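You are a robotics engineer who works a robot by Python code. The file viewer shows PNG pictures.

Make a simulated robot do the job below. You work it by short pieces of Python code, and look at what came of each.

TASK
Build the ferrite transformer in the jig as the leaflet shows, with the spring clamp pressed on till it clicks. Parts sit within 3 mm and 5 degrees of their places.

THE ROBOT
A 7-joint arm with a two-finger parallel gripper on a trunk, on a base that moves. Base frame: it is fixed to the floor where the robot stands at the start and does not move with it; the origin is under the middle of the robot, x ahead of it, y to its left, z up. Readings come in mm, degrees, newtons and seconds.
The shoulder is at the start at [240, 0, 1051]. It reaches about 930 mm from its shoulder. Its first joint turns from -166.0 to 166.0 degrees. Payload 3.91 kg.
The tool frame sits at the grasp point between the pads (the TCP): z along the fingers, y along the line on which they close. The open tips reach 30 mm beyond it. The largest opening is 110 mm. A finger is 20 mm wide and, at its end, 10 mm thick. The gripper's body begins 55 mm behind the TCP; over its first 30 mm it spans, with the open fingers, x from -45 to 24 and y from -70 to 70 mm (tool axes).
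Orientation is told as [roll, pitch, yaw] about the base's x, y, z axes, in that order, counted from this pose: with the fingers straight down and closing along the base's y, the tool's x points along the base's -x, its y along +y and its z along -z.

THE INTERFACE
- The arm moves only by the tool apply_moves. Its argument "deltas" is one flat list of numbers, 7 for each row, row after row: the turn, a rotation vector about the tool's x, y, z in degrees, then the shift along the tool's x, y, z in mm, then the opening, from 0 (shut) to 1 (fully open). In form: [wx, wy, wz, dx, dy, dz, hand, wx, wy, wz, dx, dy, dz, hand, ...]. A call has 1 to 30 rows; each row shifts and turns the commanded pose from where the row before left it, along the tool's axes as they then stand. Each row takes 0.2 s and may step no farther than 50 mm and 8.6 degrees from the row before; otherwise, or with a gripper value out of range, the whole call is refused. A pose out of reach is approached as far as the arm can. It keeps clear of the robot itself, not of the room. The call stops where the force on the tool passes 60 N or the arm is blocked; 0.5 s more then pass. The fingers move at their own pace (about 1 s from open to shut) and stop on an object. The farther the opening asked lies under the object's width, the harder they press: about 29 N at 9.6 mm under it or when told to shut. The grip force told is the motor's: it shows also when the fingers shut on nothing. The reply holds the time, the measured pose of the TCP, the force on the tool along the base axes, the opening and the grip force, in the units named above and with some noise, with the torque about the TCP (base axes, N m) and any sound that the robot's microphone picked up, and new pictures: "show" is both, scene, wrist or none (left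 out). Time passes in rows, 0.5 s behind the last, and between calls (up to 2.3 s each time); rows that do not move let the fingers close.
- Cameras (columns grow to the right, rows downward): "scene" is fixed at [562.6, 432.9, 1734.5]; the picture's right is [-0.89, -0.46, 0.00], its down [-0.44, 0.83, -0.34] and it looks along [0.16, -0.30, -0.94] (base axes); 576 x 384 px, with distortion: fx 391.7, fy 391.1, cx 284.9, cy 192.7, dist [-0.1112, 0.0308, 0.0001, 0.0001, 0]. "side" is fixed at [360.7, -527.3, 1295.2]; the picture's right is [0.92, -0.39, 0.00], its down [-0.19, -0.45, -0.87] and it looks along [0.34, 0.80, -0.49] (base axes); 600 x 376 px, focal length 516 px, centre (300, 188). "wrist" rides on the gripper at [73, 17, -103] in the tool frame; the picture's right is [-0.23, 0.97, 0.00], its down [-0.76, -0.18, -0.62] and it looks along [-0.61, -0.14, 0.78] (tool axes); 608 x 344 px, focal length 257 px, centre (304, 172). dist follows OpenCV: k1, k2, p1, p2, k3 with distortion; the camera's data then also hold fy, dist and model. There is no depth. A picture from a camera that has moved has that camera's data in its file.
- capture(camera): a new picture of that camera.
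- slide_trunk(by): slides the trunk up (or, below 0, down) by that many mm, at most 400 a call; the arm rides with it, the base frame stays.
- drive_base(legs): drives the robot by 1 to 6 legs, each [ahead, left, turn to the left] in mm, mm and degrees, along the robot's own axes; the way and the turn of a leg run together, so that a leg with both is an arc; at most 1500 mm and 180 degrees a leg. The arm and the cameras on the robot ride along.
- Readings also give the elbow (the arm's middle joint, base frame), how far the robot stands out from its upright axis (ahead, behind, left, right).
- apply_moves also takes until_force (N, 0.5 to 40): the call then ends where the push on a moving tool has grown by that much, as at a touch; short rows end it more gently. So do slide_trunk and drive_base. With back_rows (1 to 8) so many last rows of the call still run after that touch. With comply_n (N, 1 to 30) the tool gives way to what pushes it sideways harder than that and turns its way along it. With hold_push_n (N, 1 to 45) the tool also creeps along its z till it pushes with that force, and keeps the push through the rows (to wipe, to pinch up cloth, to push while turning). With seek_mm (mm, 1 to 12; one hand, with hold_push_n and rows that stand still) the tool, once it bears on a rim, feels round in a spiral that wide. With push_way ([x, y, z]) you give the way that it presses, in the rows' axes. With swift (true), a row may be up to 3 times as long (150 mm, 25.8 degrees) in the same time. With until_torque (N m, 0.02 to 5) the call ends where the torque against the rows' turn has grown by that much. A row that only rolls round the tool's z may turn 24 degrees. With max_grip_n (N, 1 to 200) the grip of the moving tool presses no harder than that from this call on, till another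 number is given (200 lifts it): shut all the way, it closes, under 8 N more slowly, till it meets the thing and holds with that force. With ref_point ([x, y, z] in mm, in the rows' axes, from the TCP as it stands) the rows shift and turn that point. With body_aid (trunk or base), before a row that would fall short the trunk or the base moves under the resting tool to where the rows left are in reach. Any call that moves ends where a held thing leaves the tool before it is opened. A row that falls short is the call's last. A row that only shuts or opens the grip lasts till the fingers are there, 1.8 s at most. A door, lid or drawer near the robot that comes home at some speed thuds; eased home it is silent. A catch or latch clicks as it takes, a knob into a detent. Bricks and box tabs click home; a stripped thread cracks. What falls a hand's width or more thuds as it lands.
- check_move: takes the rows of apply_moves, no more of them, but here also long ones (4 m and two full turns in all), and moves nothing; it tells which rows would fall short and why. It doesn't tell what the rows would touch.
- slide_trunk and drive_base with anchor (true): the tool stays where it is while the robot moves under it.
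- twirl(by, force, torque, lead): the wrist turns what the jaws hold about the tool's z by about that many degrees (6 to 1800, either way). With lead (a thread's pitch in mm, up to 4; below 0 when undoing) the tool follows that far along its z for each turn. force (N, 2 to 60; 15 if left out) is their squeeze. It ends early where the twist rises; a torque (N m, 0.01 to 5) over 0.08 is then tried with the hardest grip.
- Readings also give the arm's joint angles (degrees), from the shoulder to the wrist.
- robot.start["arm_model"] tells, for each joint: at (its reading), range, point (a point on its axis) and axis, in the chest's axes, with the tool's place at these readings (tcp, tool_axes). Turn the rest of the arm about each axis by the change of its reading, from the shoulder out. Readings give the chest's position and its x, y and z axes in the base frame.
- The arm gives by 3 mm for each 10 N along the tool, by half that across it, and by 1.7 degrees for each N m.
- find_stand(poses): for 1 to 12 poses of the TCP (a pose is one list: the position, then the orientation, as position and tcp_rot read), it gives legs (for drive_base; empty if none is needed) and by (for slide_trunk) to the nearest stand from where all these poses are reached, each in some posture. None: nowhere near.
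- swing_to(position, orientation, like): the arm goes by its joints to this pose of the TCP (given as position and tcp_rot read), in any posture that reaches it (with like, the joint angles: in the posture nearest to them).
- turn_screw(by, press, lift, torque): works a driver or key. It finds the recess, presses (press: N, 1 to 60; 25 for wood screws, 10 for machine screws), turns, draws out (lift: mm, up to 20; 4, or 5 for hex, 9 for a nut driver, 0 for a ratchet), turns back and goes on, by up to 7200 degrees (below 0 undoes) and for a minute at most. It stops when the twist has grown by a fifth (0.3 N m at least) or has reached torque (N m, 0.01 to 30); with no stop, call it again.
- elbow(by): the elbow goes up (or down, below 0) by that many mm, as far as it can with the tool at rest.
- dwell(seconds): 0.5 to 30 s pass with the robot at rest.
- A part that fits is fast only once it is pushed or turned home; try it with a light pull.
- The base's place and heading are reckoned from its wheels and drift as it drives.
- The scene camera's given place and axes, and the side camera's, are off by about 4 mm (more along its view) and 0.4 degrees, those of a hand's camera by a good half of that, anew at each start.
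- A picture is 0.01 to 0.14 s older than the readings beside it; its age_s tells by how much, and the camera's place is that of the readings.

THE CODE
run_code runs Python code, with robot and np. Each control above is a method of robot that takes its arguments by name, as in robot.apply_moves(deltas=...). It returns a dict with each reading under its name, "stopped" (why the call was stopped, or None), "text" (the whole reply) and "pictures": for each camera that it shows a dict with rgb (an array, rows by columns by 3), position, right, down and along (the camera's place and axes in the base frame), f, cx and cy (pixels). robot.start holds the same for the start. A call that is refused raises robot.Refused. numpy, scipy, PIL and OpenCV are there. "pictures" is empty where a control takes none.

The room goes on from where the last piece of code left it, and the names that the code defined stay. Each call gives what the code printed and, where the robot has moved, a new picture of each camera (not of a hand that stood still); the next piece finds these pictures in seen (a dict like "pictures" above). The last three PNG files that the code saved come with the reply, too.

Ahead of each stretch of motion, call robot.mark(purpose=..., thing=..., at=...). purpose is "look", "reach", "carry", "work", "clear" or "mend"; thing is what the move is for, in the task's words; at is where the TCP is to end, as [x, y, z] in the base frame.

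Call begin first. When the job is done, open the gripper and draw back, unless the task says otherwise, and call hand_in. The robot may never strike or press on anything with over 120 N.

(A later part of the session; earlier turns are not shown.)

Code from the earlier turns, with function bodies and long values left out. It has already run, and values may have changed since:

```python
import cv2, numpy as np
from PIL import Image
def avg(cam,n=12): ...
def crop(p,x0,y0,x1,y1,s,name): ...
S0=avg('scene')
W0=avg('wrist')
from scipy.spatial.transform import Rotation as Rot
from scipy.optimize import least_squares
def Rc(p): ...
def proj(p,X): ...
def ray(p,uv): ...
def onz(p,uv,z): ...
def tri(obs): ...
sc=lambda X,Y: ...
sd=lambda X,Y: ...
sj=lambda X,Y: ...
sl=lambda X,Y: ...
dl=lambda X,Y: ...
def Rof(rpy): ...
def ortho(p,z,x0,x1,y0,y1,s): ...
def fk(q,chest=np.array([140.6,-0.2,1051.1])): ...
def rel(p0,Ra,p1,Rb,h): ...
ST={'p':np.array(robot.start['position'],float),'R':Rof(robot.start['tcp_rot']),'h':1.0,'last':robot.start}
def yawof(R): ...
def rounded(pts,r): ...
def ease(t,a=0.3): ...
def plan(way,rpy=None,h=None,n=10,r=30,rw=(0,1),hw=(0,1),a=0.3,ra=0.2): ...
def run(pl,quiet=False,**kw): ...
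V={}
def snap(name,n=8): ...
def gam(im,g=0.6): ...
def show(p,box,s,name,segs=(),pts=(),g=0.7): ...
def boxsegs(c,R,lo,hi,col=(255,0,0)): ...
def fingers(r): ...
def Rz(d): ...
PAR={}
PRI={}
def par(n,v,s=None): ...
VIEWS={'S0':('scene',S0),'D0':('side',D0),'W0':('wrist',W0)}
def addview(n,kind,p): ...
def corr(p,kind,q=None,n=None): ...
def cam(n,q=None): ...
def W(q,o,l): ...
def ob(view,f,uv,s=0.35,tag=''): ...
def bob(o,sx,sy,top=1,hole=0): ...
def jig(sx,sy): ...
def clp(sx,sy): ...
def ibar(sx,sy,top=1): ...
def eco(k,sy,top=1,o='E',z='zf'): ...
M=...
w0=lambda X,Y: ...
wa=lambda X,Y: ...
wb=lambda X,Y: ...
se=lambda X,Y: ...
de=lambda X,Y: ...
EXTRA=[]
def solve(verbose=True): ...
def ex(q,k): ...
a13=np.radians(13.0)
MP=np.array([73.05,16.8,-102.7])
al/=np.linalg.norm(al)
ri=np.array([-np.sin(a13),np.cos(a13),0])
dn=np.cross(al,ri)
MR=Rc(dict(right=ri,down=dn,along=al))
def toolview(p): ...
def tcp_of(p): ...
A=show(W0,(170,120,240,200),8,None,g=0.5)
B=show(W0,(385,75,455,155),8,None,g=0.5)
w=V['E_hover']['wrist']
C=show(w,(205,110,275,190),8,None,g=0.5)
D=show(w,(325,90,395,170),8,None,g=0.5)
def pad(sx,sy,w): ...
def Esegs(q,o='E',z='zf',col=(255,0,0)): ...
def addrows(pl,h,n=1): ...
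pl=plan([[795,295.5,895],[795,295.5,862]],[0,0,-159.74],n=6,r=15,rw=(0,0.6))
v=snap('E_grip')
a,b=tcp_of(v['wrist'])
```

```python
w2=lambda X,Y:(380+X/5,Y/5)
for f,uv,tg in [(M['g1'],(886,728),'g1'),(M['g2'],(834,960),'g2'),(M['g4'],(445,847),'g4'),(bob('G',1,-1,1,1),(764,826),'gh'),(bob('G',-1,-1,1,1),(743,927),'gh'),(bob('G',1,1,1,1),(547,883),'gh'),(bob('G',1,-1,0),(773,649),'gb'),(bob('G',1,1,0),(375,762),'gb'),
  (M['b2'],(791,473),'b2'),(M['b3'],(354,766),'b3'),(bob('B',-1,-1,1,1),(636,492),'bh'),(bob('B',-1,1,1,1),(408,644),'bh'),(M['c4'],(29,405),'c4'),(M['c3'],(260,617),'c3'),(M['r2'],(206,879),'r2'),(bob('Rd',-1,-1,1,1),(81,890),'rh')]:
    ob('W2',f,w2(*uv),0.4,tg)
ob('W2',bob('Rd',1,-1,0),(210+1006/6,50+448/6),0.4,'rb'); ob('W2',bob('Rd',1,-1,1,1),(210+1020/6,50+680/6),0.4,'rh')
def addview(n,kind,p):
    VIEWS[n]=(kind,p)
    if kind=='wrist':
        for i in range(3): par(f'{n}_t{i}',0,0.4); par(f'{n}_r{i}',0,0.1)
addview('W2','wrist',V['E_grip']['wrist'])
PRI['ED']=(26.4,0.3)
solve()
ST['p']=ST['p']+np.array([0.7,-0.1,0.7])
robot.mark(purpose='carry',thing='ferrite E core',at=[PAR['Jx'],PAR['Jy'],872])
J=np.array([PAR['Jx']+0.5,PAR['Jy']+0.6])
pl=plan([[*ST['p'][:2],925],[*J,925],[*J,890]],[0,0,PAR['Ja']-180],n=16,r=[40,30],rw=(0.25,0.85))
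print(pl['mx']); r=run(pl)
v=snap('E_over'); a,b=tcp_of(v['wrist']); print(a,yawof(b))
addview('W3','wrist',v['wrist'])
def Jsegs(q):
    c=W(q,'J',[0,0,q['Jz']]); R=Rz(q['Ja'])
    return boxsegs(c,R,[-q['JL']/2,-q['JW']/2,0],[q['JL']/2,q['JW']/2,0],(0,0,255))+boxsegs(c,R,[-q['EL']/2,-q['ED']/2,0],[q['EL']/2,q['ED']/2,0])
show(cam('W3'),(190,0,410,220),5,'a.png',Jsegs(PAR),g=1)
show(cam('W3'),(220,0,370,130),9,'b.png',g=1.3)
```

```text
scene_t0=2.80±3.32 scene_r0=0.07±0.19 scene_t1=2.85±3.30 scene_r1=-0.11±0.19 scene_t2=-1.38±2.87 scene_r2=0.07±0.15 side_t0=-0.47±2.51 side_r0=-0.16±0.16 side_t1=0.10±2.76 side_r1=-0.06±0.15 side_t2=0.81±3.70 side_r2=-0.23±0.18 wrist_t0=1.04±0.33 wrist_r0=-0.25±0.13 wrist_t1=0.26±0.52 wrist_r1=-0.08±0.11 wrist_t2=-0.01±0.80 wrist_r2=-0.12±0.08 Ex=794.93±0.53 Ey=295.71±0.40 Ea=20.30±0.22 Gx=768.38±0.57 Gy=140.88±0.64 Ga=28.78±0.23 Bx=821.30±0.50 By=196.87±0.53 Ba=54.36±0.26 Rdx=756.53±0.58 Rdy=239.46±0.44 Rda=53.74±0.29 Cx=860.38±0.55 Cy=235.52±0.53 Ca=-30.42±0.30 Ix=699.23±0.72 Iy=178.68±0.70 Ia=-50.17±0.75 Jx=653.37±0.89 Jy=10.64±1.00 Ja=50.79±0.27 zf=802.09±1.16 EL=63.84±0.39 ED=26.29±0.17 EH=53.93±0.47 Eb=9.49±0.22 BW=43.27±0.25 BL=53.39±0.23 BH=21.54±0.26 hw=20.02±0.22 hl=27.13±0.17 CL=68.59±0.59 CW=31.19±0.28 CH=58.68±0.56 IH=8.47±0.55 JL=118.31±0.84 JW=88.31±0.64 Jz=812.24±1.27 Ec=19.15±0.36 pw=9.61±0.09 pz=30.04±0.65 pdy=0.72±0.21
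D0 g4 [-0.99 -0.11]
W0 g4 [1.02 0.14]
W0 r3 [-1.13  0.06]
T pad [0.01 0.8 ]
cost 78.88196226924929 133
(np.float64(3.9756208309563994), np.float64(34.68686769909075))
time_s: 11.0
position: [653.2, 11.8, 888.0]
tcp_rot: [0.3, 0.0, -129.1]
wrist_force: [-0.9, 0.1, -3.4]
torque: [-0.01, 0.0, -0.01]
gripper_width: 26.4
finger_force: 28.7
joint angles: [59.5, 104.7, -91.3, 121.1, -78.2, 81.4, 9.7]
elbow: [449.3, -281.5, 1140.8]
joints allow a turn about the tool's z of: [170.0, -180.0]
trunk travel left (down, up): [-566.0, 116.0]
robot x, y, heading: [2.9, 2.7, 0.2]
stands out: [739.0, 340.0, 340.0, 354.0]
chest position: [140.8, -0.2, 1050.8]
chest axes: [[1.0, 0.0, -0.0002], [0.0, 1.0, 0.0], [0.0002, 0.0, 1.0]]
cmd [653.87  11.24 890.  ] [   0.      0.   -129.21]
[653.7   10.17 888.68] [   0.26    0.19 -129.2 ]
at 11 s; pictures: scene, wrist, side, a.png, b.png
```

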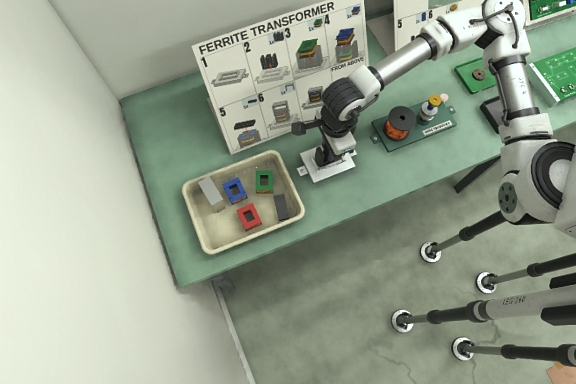

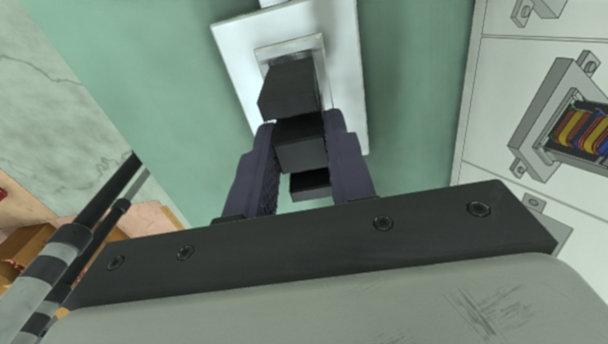

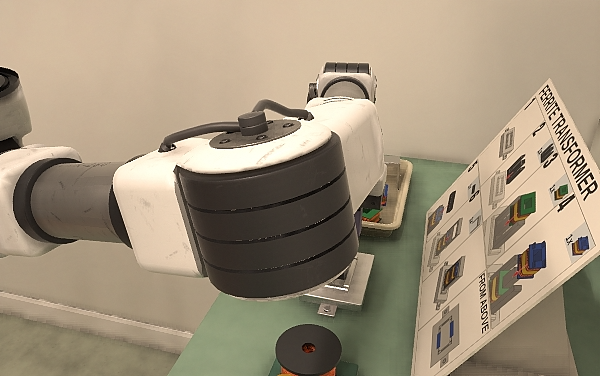

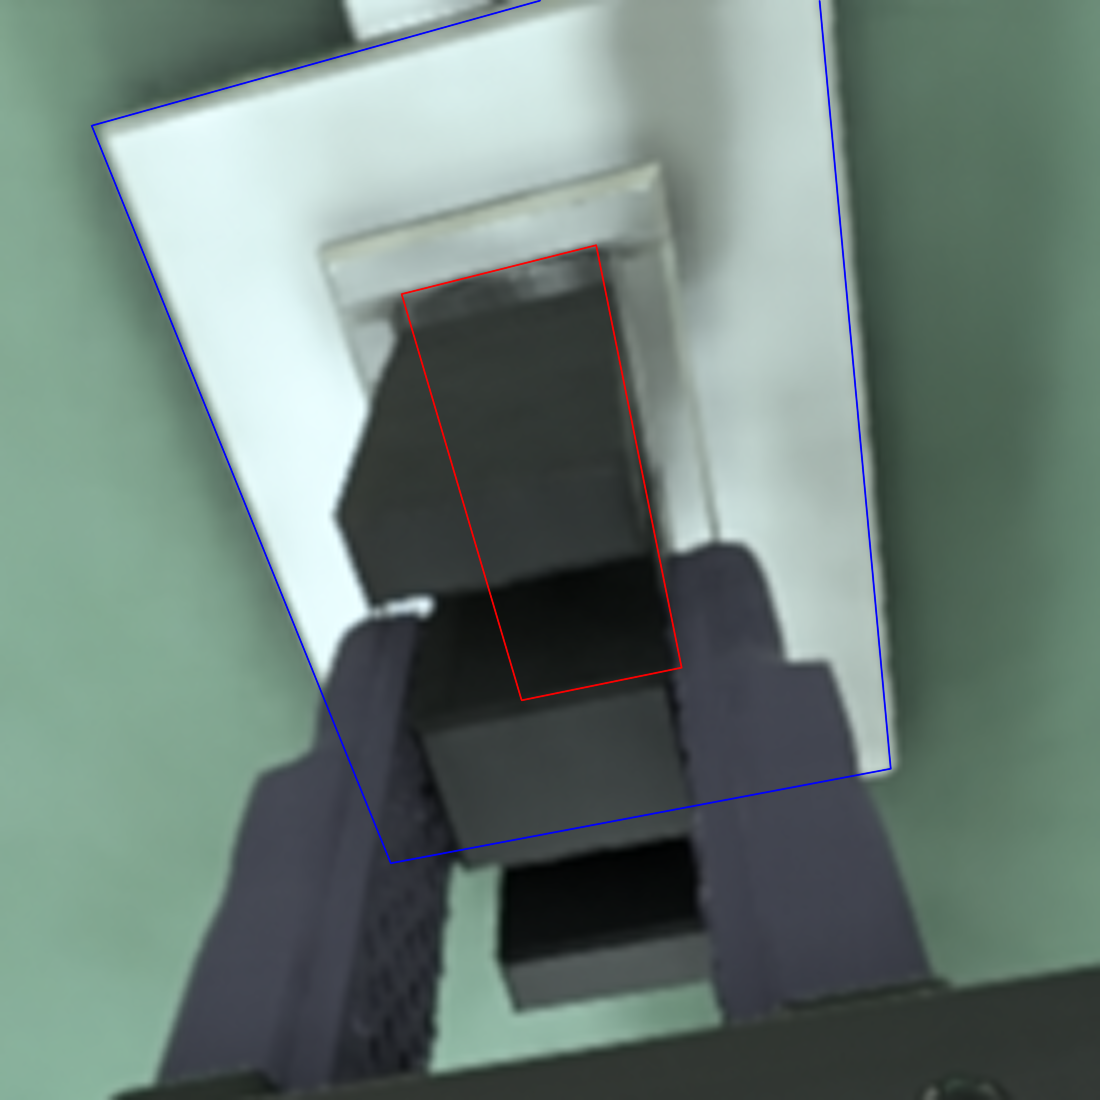

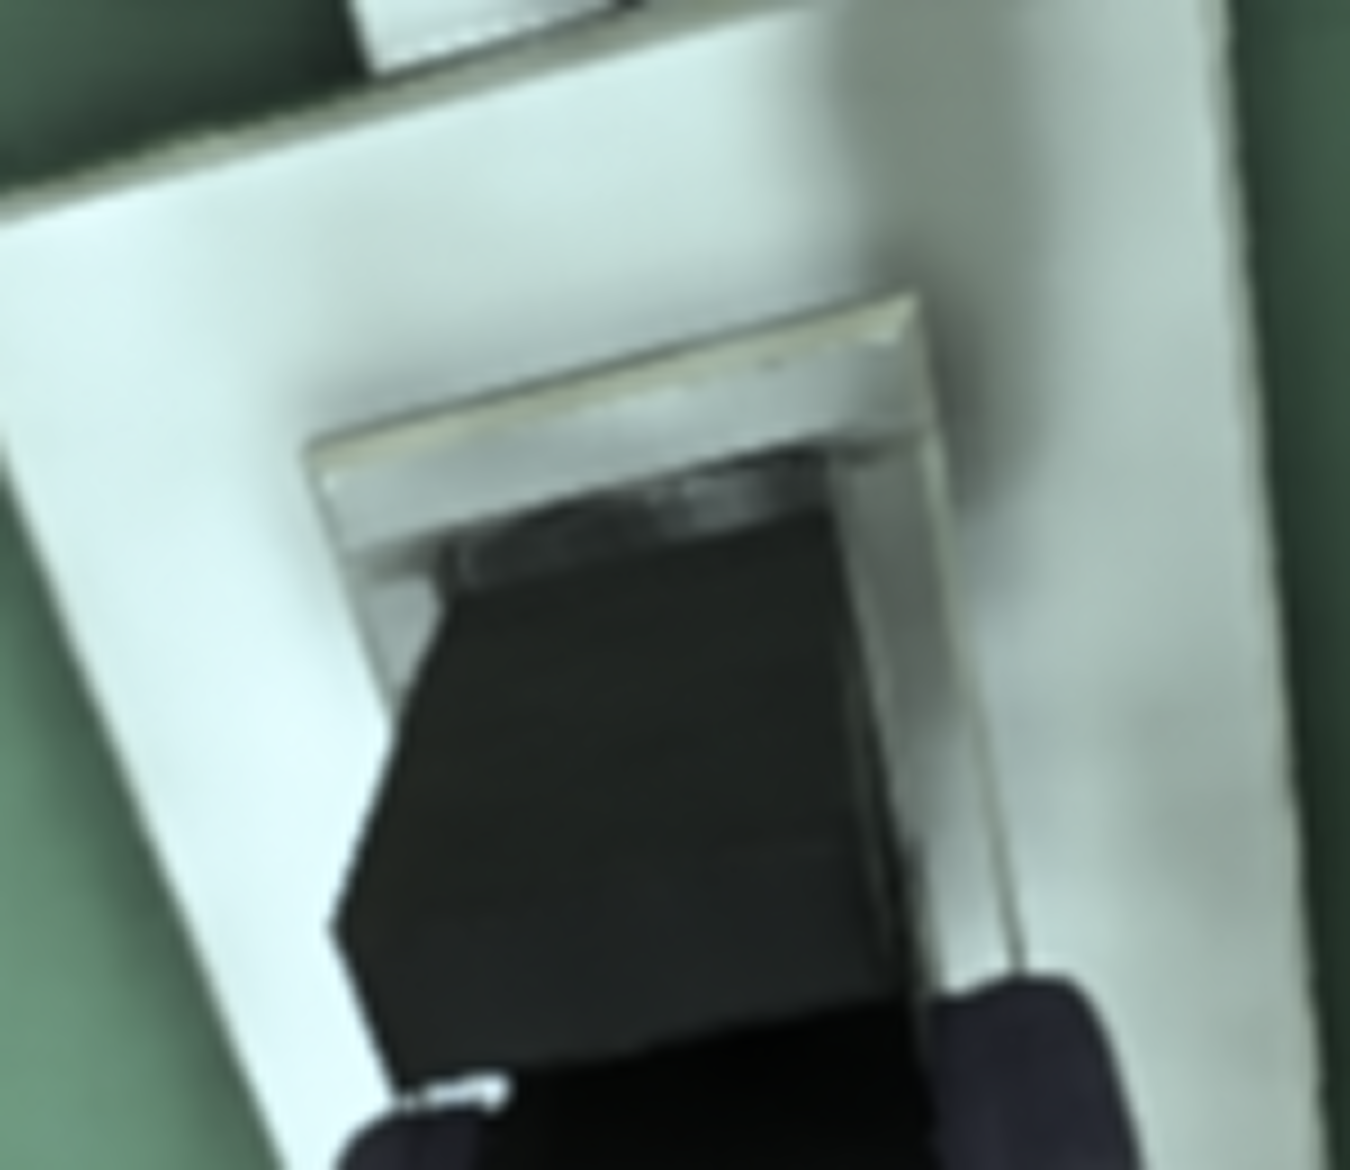

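```python
w3=lambda X,Y:(190+X/5,Y/5); w3b=lambda X,Y:(220+X/9,Y/9)
par('RL',80,5); par('RW',44,5)
def rim(sx,sy): return lambda q:W(q,'J',[sx*q['RL']/2,sy*q['RW']/2,q['Jz']])
ob('W3',jig(1,1),w3(100,141),0.45,'jd'); ob('W3',jig(-1,-1),w3(898,771),0.4,'jb')
ob('W3',rim(1,1),w3b(303,445),0.4,'rim'); ob('W3',rim(1,-1),w3b(918,288),0.4,'rim')
for (sx,sy),uv in {(1,-1):(838,158),(-1,-1):(1011,94),(-1,1):(1055,186),(1,1):(880,252)}.items(): ob('S0',rim(sx,sy),sc(*uv),0.6,'rim')
for (sx,sy),uv in {(-1,-1):(632,574),(-1,1):(319,518)}.items(): ob('D0',rim(sx,sy),sj(*uv),0.6,'rim')
def lineob(view,fa,fb,uvs,s=0.4):
    def e(q):
        a,b=proj(cam(view,q),[fa(q),fb(q)]); d=(b-a)/np.linalg.norm(b-a); n=np.array([-d[1],d[0]])
        return (np.array(uvs)-a)@n/s
    EXTRA.append(e)
lineob('W3',jig(1,-1),jig(-1,-1),[w3b(1229,20),w3b(1328,1150)])
lineob('W3',jig(1,1),jig(-1,1),[w3b(280,1160)])
lineob('W3',jig(1,1),jig(1,-1),[w3b(780,12)])
lineob('W3',rim(1,-1),rim(-1,-1),[w3b(1020,950)])
solve()
def fitpose(c,loc,uv,p0,R0_,sp=(3,3,3),sr=(2,2,2),s=0.4,lines=()):
    loc=np.array(loc,float); uv=np.array(uv,float)
    def pose(x): return p0+R0_@x[:3], R0_@Rot.from_rotvec(np.radians(x[3:])).as_matrix()
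    def res(x):
        p,R=pose(x); out=[((proj(c,p+loc@R.T)-uv)/s).ravel(),x[:3]/sp,x[3:]/sr]
        for a,b,uvs in lines:
            A,B=proj(c,[p+R@np.array(a,float),p+R@np.array(b,float)]); d=(B-A)/np.linalg.norm(B-A); out.append((np.array(uvs)-A)@np.array([-d[1],d[0]])/s)
        return np.concatenate(out)
    so=least_squares(res,np.zeros(6)); p,R=pose(so.x)
    print('dx',so.x,'sd',np.sqrt(np.diag(np.linalg.inv(so.jac.T@so.jac))),'maxres',np.abs(so.fun).max()*s)
    return p,R
q=PAR
pk={(3,1,1):(334,516),(2,1,1):(370,609),(1,1,1):(420,732),(1,-1,1):(665,678),(-1,1,1):(467,871),(-2,1,1):(497,962),(-3,1,1):(518,1013),(3,1,0):(399,330),(3,-1,0):(611,279)}
loc=[[ex(q,k),sy*q['ED']/2,t*q['EH']] for k,sy,t in pk]; uv=[w3(*x) for x in pk.values()]
Jc=W(q,'J',[0,0,q['Jz']])
pE,RE=fitpose(cam('W3'),loc,uv,Jc+[0,0,16.5],Rz(q['Ja']),sp=(3,3,0.7),sr=(0.5,1,1))
print(pE,Jc)
```

```text
scene_t0=3.55±3.38 scene_r0=0.08±0.19 scene_t1=2.57±3.27 scene_r1=-0.08±0.20 scene_t2=-2.18±2.29 scene_r2=0.06±0.13 side_t0=0.33±2.21 side_r0=-0.12±0.15 side_t1=0.02±2.53 side_r1=-0.01±0.13 side_t2=-1.87±3.21 side_r2=-0.24±0.17 wrist_t0=1.22±0.31 wrist_r0=-0.25±0.13 wrist_t1=0.27±0.51 wrist_r1=-0.02±0.10 wrist_t2=-0.28±0.79 wrist_r2=-0.10±0.07 Ex=794.89±0.50 Ey=295.51±0.38 Ea=20.30±0.21 Gx=768.30±0.49 Gy=140.37±0.47 Ga=28.80±0.22 Bx=821.34±0.45 By=196.46±0.41 Ba=54.37±0.26 Rdx=756.39±0.51 Rdy=239.14±0.37 Rda=53.77±0.28 Cx=860.47±0.53 Cy=235.16±0.47 Ca=-30.43±0.30 Ix=699.02±0.61 Iy=178.30±0.59 Ia=-50.21±0.74 Jx=653.19±0.56 Jy=9.69±0.56 Ja=50.74±0.16 zf=801.72±1.09 EL=64.00±0.36 ED=26.34±0.16 EH=54.07±0.45 Eb=9.52±0.22 BW=43.36±0.23 BL=53.50±0.19 BH=21.61±0.26 hw=20.06±0.22 hl=27.18±0.16 CL=68.69±0.59 CW=31.29±0.27 CH=58.81±0.54 IH=8.51±0.55 JL=117.56±0.61 JW=89.25±0.46 Jz=812.37±1.15 Ec=19.20±0.36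 pw=9.63±0.09 pz=30.09±0.65 pdy=0.81±0.20 RL=82.00±0.59 RW=44.63±0.40
S0 jig_a [ 0.34 -0.87]
D0 g4 [-1.03 -0.11]
W0 g4 [1.11 0.13]
W0 r3 [-1.02  0.02]
T pad [0.07 0.8 ]
S0 rim [-0.06  1.38]
cost 93.53112579363894 143
dx [ 0.97 -0.79  0.6  -0.45 -0.56  0.14] sd [0.2  0.19 0.3  0.21 0.19 0.2 ] maxres 1.6288244093444177
[654.41   9.94 829.48] [653.19   9.69 812.37]
at 11 s; pictures: none, as the robot has not moved
```

```python
from scipy.ndimage import map_coordinates
def edgepts(c,A,B,t0=0.12,t1=0.88,rng=2.0,step=3.0,ming=2.0):
    a,b=proj(c,[A,B]); L=np.linalg.norm(b-a); d=(b-a)/L; n=np.array([-d[1],d[0]])
    k=max(2,int(L*(t1-t0)/step)+1); out=[]; ss=np.arange(-rng-0.5,rng+0.51,0.1); im=c['rgb']; H_,W_=im.shape[:2]
    for t in np.linspace(t0,t1,k):
        m=proj(c,A+(B-A)*t)[0]
        if not(3<m[0]<W_-3 and 3<m[1]<H_-3): continue
        G=(m[None,None,:]+ss[None,:,None]*n+np.array([-1.5,-0.75,0,0.75,1.5])[:,None,None]*d-0.5).astype(np.float32)
        pr=cv2.remap(im.astype(np.float32),G[...,0],G[...,1],cv2.INTER_CUBIC).mean(0)
        g=np.linalg.norm(pr[10:]-pr[:-10],axis=1); s2=ss[5:-5]; i=g.argmax()
        if g[i]<ming or i in(0,len(g)-1): continue
        wgt=np.clip(g-0.7*g[i],0,None)*(np.abs(s2-s2[i])<1.3)
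        out.append(m+n*(wgt@s2)/wgt.sum())
    return out
def edgefit(c,edges,p0,R0_,sp=(3,3,3),sr=(2,2,2),s=0.5,it=3,init=None,rng=2.0):
    def pose(x): return p0+R0_@x[:3], R0_@Rot.from_rotvec(np.radians(x[3:])).as_matrix()
    x=np.zeros(6) if init is None else np.array(init,float)
    for k in range(it):
        p,R=pose(x); data=[]
        for e in edges:
            a,b=np.array(e[0],float),np.array(e[1],float); pts=edgepts(c,p+R@a,p+R@b,*e[2:4],rng=rng if k==0 else 1.8)
            data.append((a,b,np.array(pts).reshape(-1,2)))
        def parts(x):
            p,R=pose(x); out=[]
            for a,b,uv in data:
                A,B=proj(c,[p+R@a,p+R@b]); d=(B-A)/np.linalg.norm(B-A); out.append((uv-A)@np.array([-d[1],d[0]]))
            return out
        so=least_squares(lambda x:np.concatenate([np.concatenate(parts(x))/s,x[:3]/sp,x[3:]/sr]),x,loss='soft_l1'); x=so.x
    print('dx',x,'sd',np.sqrt(np.diag(np.linalg.inv(so.jac.T@so.jac))))
    print('  res',' '.join(f'{len(r)}:{r.mean():.2f}' if len(r) else '-' for r in parts(x)))
    return pose(x)
def esegs(edges,p,R,col=(255,0,0)):
    out=[]
    for e in edges:
        a,b=p+R@np.array(e[0],float),p+R@np.array(e[1],float); t0,t1=e[2:4] if len(e)>2 else (0.12,0.88)
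        out.append((a+(b-a)*t0,a+(b-a)*t1,col))
    return out
E_=lambda k,sy,t:[ex(PAR,k),sy*PAR['ED']/2,t*PAR['EH']]
Eed=[(E_(3,1,0),E_(3,-1,0)),(E_(3,1,0),E_(3,1,1)),(E_(3,1,1),E_(2,1,1)),(E_(2,1,1),E_(2,-1,1),0.3,0.9),(E_(1,1,1),E_(1,-1,1)),(E_(-1,1,1),E_(-1,-1,1),0.2,0.85),(E_(-2,1,1),E_(-2,-1,1),0.1,0.8),(E_(-3,1,1),E_(-3,-1,1),0.1,0.8),(E_(-2,1,1),E_(-3,1,1),0.2,0.8),(E_(-2,1,1),E_(-2,1,0),0.03,0.22)]
c=cam('W3')
pE,RE=edgefit(c,Eed,Jc+[0,0,16.5],Rz(PAR['Ja']),sp=(3,3,1),sr=(0.5,1,1),init=[1,-0.8,0.6,0,0,0])
print(pE,'in tool',end=' '); a,b=tcp_of(V['E_over']['wrist']); print(b.T@(pE-a))
show(c,(220,20,380,210),6,'a.png',esegs(Eed,pE,RE),g=0.6)
```

```text
dx [ 1.01 -0.25  0.79  0.09 -0.46  0.  ] sd [0.12 0.23 0.22 0.27 0.12 0.15]
  res 12:0.04 10:0.14 6:-0.13 12:-0.11 - 11:0.51 - 11:-0.28 3:0.02 4:0.11
[654.02  10.31 829.67] in tool [ 0.11 -0.11 59.01]
at 11 s; pictures: a.png
```

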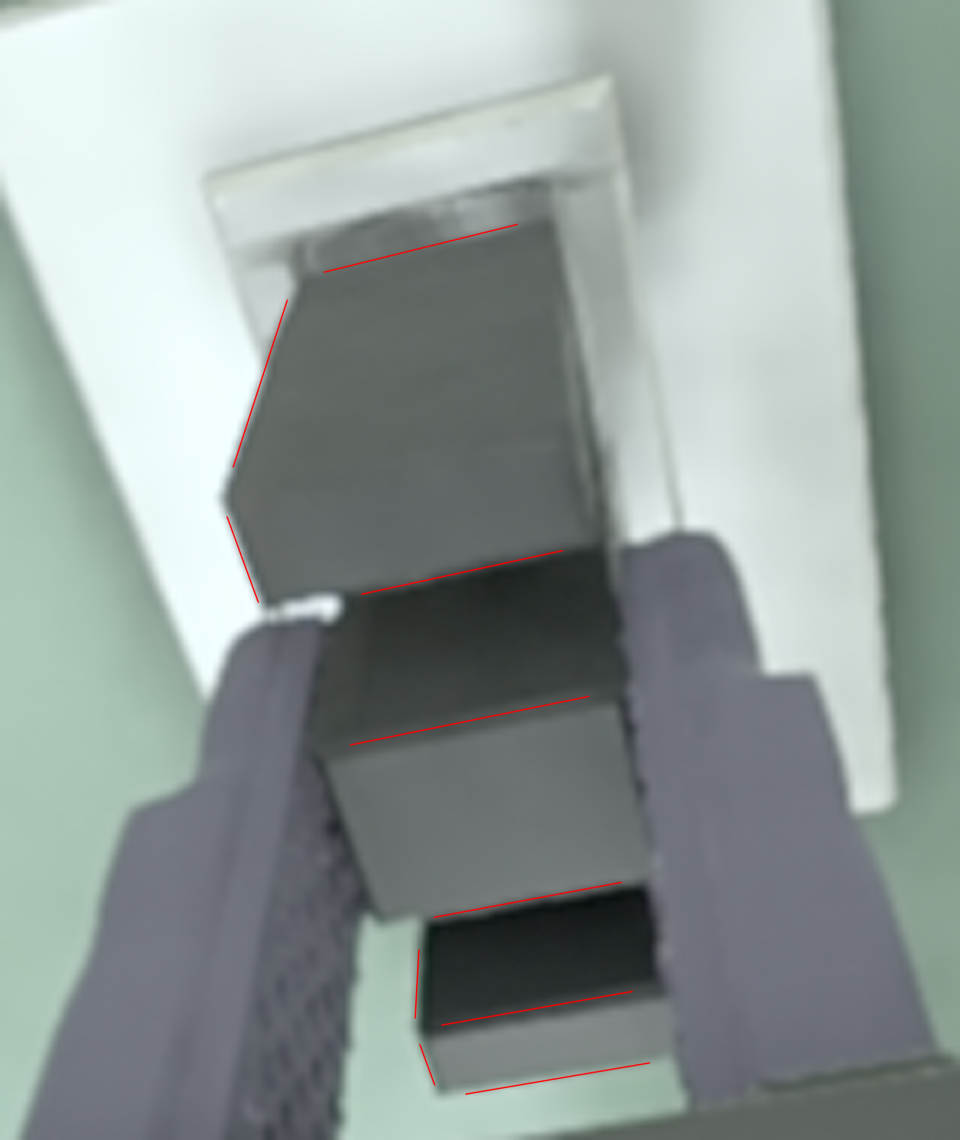

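```python
xy=ST['p'][:2]+[-0.85,-0.55]
robot.mark(purpose='carry',thing='ferrite E core',at=[float(xy[0]),float(xy[1]),871.5])
pl=plan([[*xy,884],[*xy,869.5]],n=8,r=3,a=0.35)
r=run(pl,until_force=5)
v=snap('E_down'); a,b=tcp_of(v['wrist']); print(a,yawof(b))
addview('W4','wrist',v['wrist']); c=cam('W4')
pE,RE=edgefit(c,Eed,Jc,Rz(PAR['Ja']),sp=(3,3,3),sr=(0.5,1,1),init=[0,0,a[2]-59-Jc[2],0,0,0])
show(c,(190,0,410,220),5,'a.png',Jsegs(PAR),g=0.8)
```

```text
time_s: 13.0
position: [654.0, 10.2, 875.3]
tcp_rot: [0.3, 0.0, -129.1]
wrist_force: [0.2, 0.3, -1.5]
torque: [0.02, 0.05, 0.03]
gripper_width: 26.4
finger_force: 28.9
joint angles: [59.2, 103.7, -93.1, 121.4, -80.0, 80.3, 10.1]
elbow: [453.4, -282.6, 1134.4]
joints allow a turn about the tool's z of: [160.0, -180.0]
trunk travel left (down, up): [-566.0, 117.0]
robot x, y, heading: [2.9, 2.7, 0.2]
stands out: [739.0, 340.0, 340.0, 355.0]
chest position: [140.7, -0.2, 1050.7]
chest axes: [[1.0, 0.0, -0.0002], [0.0, 1.0, 0.0], [0.0002, 0.0, 1.0]]
stopped in row 7: the force on the tool changed by as much as was asked; the commanded pose now lies on the row's line, as far along as the tool got
cmd [654.   10.2 875.3] [   0.3    0.  -129.1]
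[653.3   11.12 875.42] [   0.26    0.16 -129.28]
dx [ 2.46  0.16  5.65  0.24 -1.08 -0.28] sd [0.12 0.25 0.31 0.28 0.17 0.15]
  res 12:0.02 11:0.04 6:-0.09 12:-0.64 14:1.39 11:-0.25 11:1.22 11:-0.93 3:0.03 4:-0.06
at 13 s; pictures: scene, wrist, side, a.png
```

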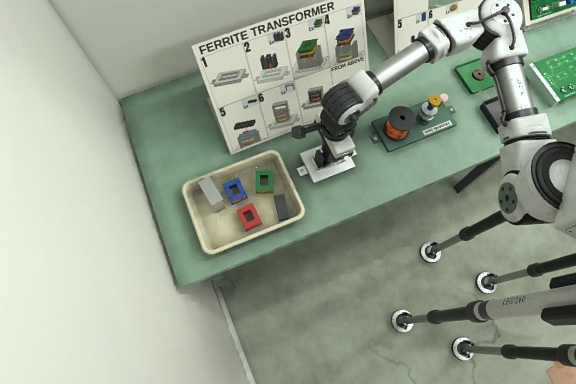

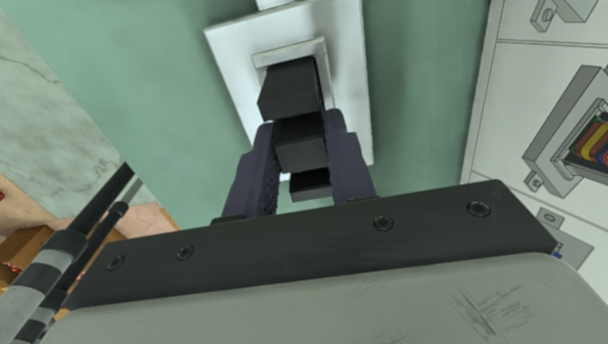

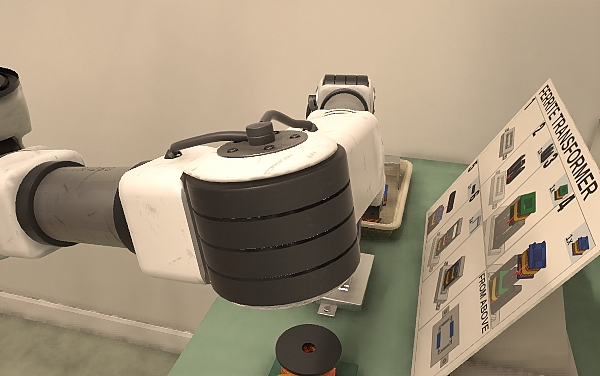

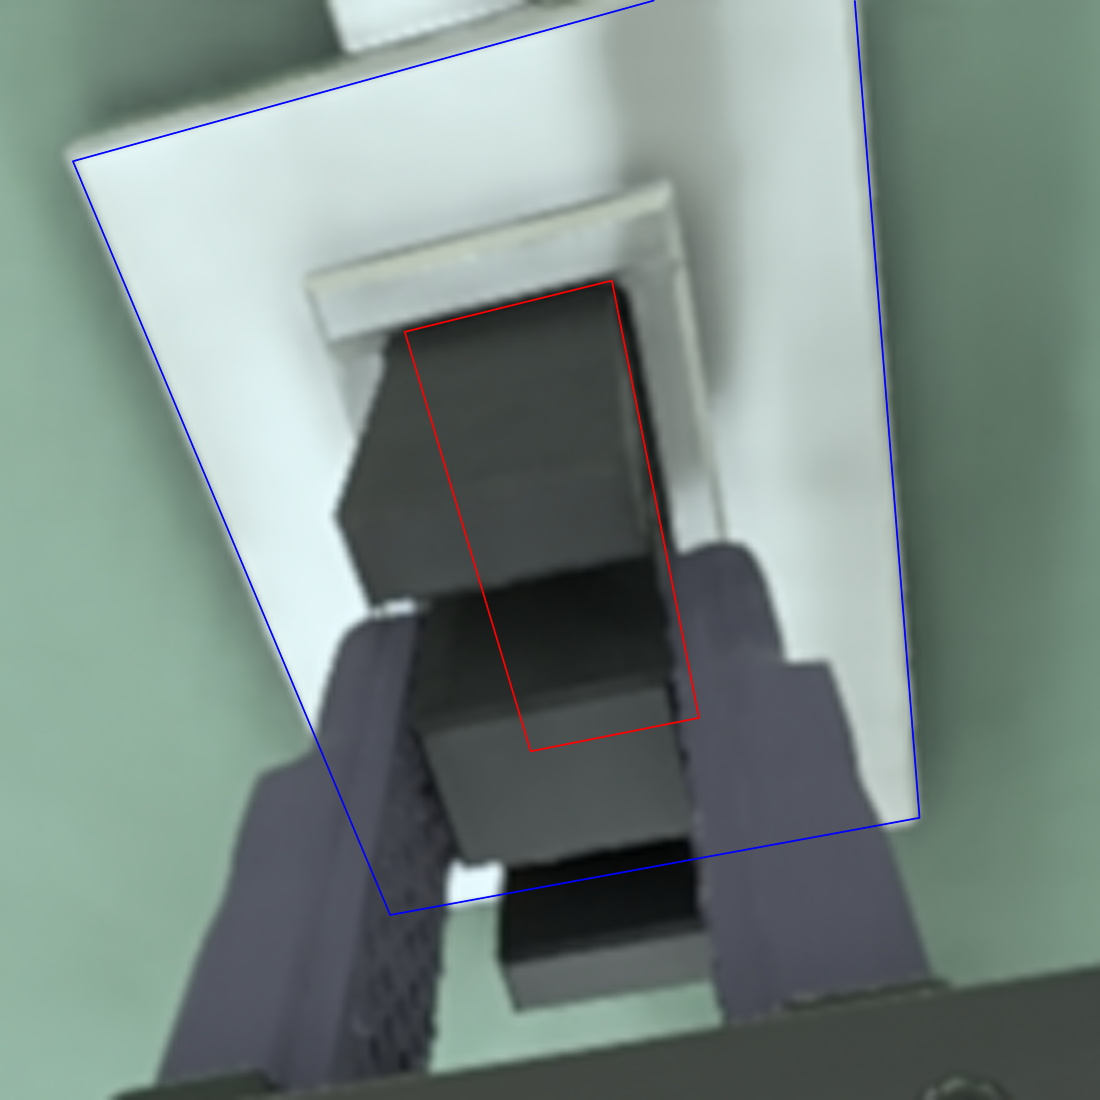

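```python
def J_(sx,sy): return [sx*PAR['JL']/2,sy*PAR['JW']/2,0]
def Rm(sx,sy): return [sx*PAR['RL']/2,sy*PAR['RW']/2,0]
Jed=[(J_(1,1),J_(-1,1),0.03,0.6),(J_(1,-1),J_(-1,-1),0.05,0.97),(Rm(1,1),Rm(1,-1)),(J_(-1,-1),J_(-1,1),0.01,0.06)]
for n,k in (('W3','E_over'),('W4','E_down')):
    c=corr(toolview(V[k]['wrist']),'wrist'); a,b=tcp_of(V[k]['wrist'])
    p,R=edgefit(c,Jed,b.T@(Jc-a),b.T@Rz(PAR['Ja']),sp=(3,3,2),sr=(0.15,0.15,0.5)); print(n,'jig in tool',p,'world',a+b@p)
c=cam('W4')
show(c,(235,20,355,130),11,'a.png',g=0.5)
show(V['E_down']['scene'],(295,130,360,190),18,'b.png',g=0.8)
show(S0,(295,130,360,190),18,'c.png',g=2.0)
```

```text
dx [ 0.1  -0.35 -0.57 -0.03  0.06 -0.05] sd [0.09 0.05 0.18 0.15 0.15 0.08]
  res 30:-0.02 51:0.01 18:0.21 2:-0.40
W3 jig in tool [-0.86 -0.1  76.87] world [653.52   9.54 811.81]
dx [ 0.57  0.01  1.07 -0.04  0.02 -0.19] sd [0.08 0.05 0.15 0.15 0.13 0.07]
  res 32:-0.01 54:0.00 20:0.24 2:-0.21
W4 jig in tool [-0.79  0.52 61.98] world [653.54  10.14 813.44]
at 13 s; pictures: a.png, b.png, c.png
```

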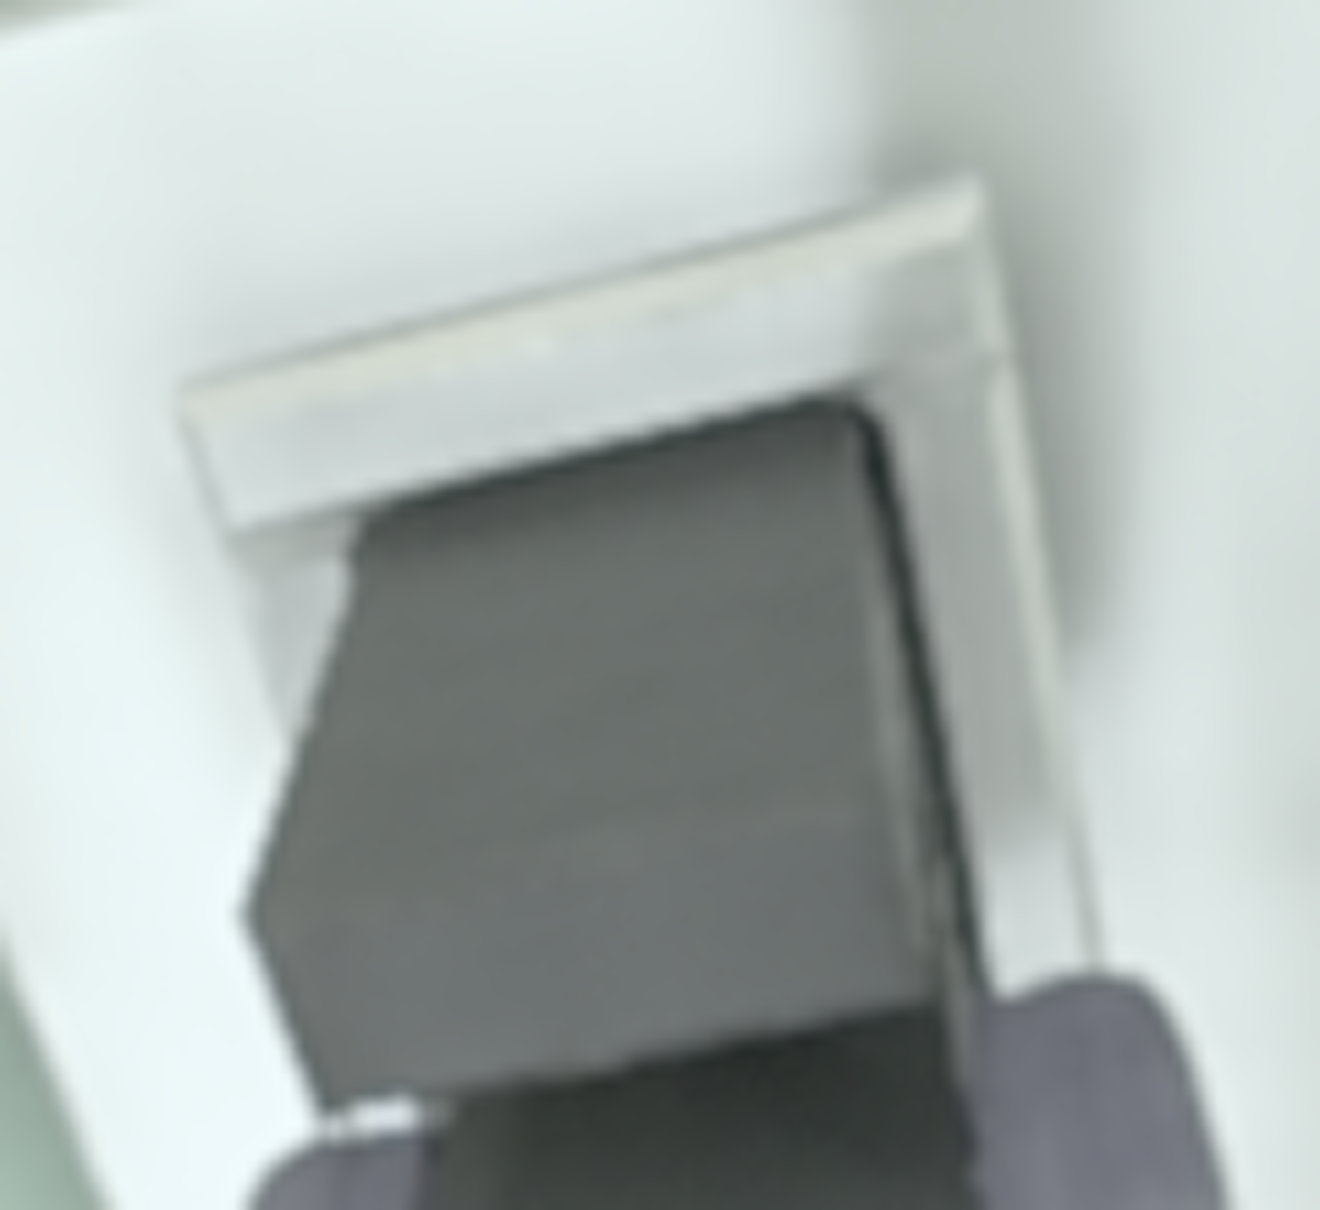

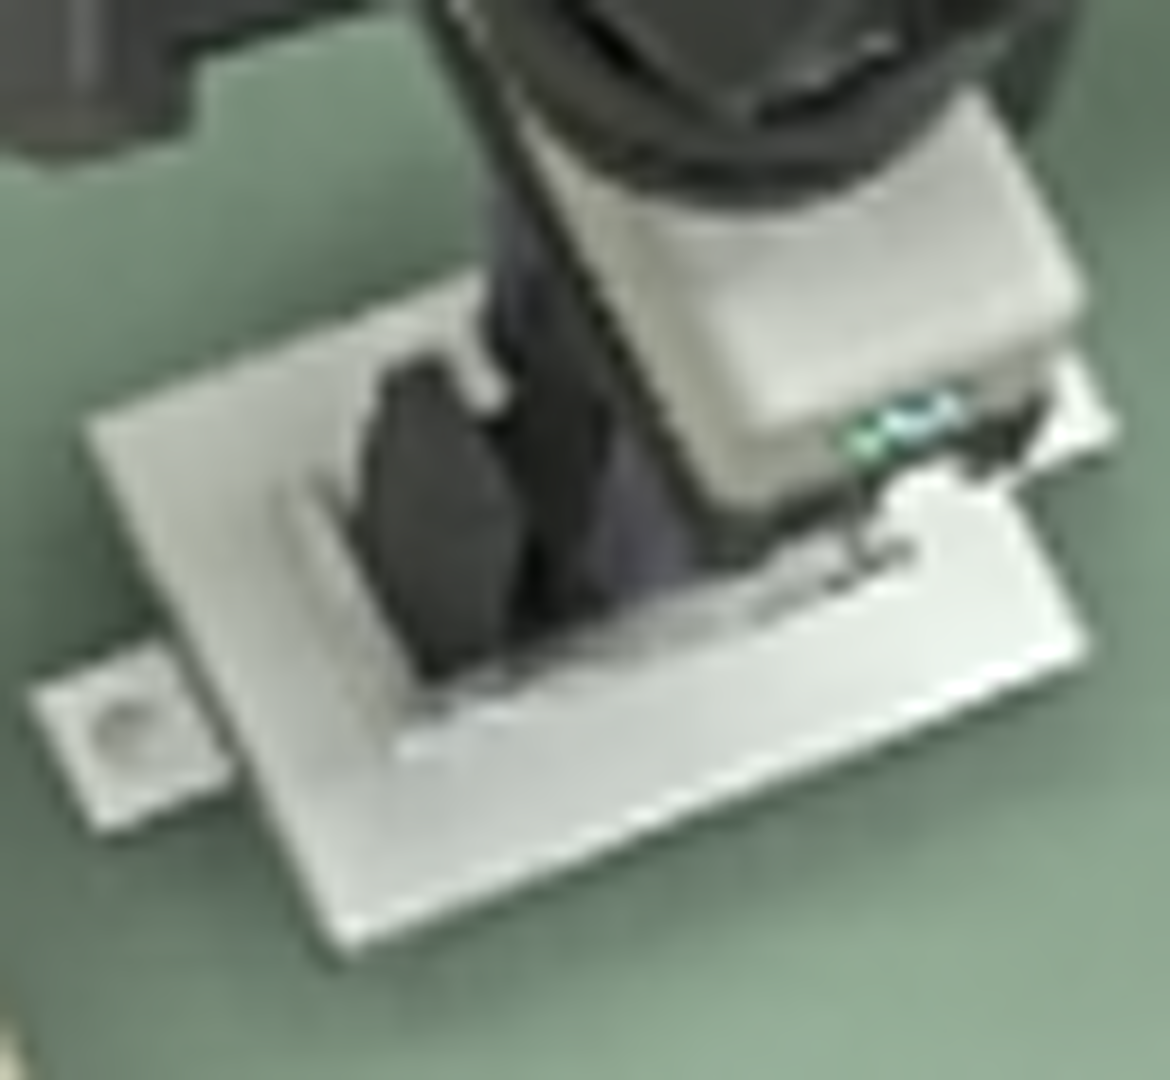

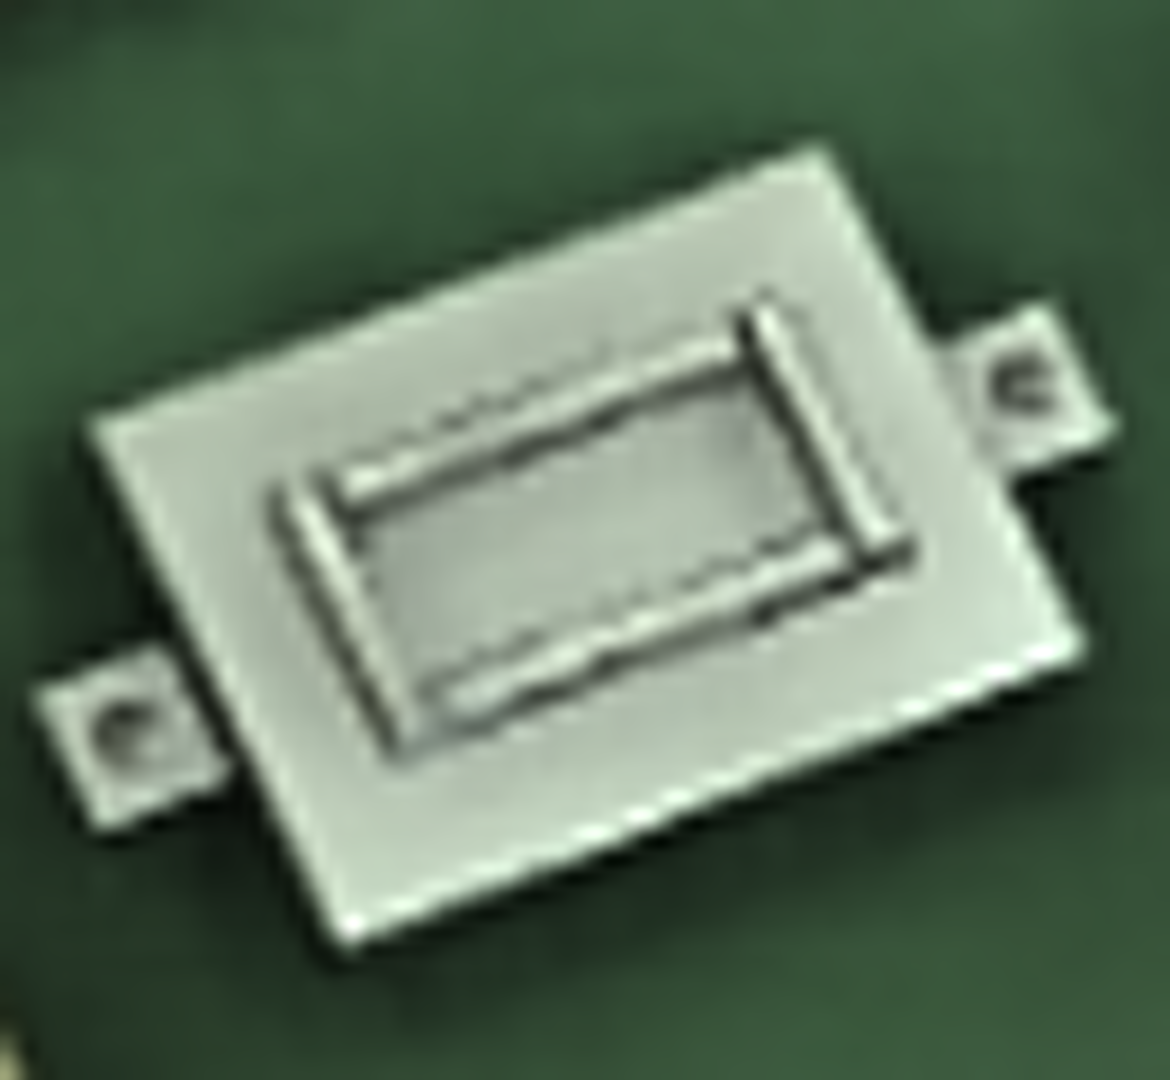

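```python
def run(pl,quiet=False,**kw):
    path=np.vstack([ST['p'],pl['P']]); Rs=[ST['R']]+list(pl['Rs'])
    r=robot.apply_moves(deltas=[float(x) for x in pl['rows'].ravel()],**kw)
    ST['p']=pl['P'][-1].copy(); ST['R']=pl['Rs'][-1]; ST['h']=pl['h']; ST['last']=r
    if r['stopped']:
        m=np.array(r['position'],float); best=None
        for i in range(len(path)-1):
            d=path[i+1]-path[i]; t=np.clip((m-path[i])@d/max(d@d,1e-9),0,1); x=path[i]+t*d
            if best is None or np.linalg.norm(x-m)<best[0]: best=(np.linalg.norm(x-m),x,Rs[i+1])
        ST['p']=best[1]; ST['R']=best[2]
    if not quiet:
        print('\n'.join(l for l in r['text'].split('\n') if not l.startswith(('chest','stands','robot x','trunk','joints allow'))))
        print('cmd',ST['p'],yawof(ST['R']))
    return r
ST['p']=np.array([xy[0],xy[1],875.0]); ST['R']=Rof([0,0,-129.21])
tgt=ST['p']+ST['R']@np.array([-0.5,0.5,2.8])
robot.mark(purpose='work',thing='ferrite E core',at=[float(x) for x in tgt])
pl=addrows(plan([tgt],n=3),0.0,2)
r=run(pl)
v=snap('E_press'); a,b=tcp_of(v['wrist']); print(a,yawof(b))
c=corr(toolview(v['wrist']),'wrist')
p,R=edgefit(c,Jed,b.T@(Jc-a),b.T@Rz(PAR['Ja']),sp=(3,3,2),sr=(0.15,0.15,0.5)); print('jig in tool',p,'world',a+b@p)
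show(c,(235,20,355,130),9,'a.png',g=0.5)
```

```text
time_s: 14.0
position: [654.0, 10.0, 875.3]
tcp_rot: [0.1, 0.2, -129.1]
wrist_force: [2.1, 2.1, 2.2]
mean force: [1.71, 2.79, 2.14]
torque: [0.04, 0.06, -0.09]
gripper_width: 26.4
finger_force: 29.5
joint angles: [59.4, 103.6, -93.1, 121.4, -80.0, 80.2, 10.1]
elbow: [450.8, -279.7, 1134.6]
cmd [653.1    9.99 872.2 ] [   0.      0.   -129.21]
[652.85  10.04 874.26] [   0.12    0.32 -129.32]
dx [-0.27 -0.11 -0.13 -0.04  0.04 -0.1 ] sd [0.07 0.05 0.16 0.15 0.14 0.07]
  res 32:-0.02 54:0.01 18:-0.02 2:-0.34
jig in tool [-0.68  0.48 62.02] world [653.1    9.4  812.24]
at 14 s; pictures: scene, wrist, side, a.png
```

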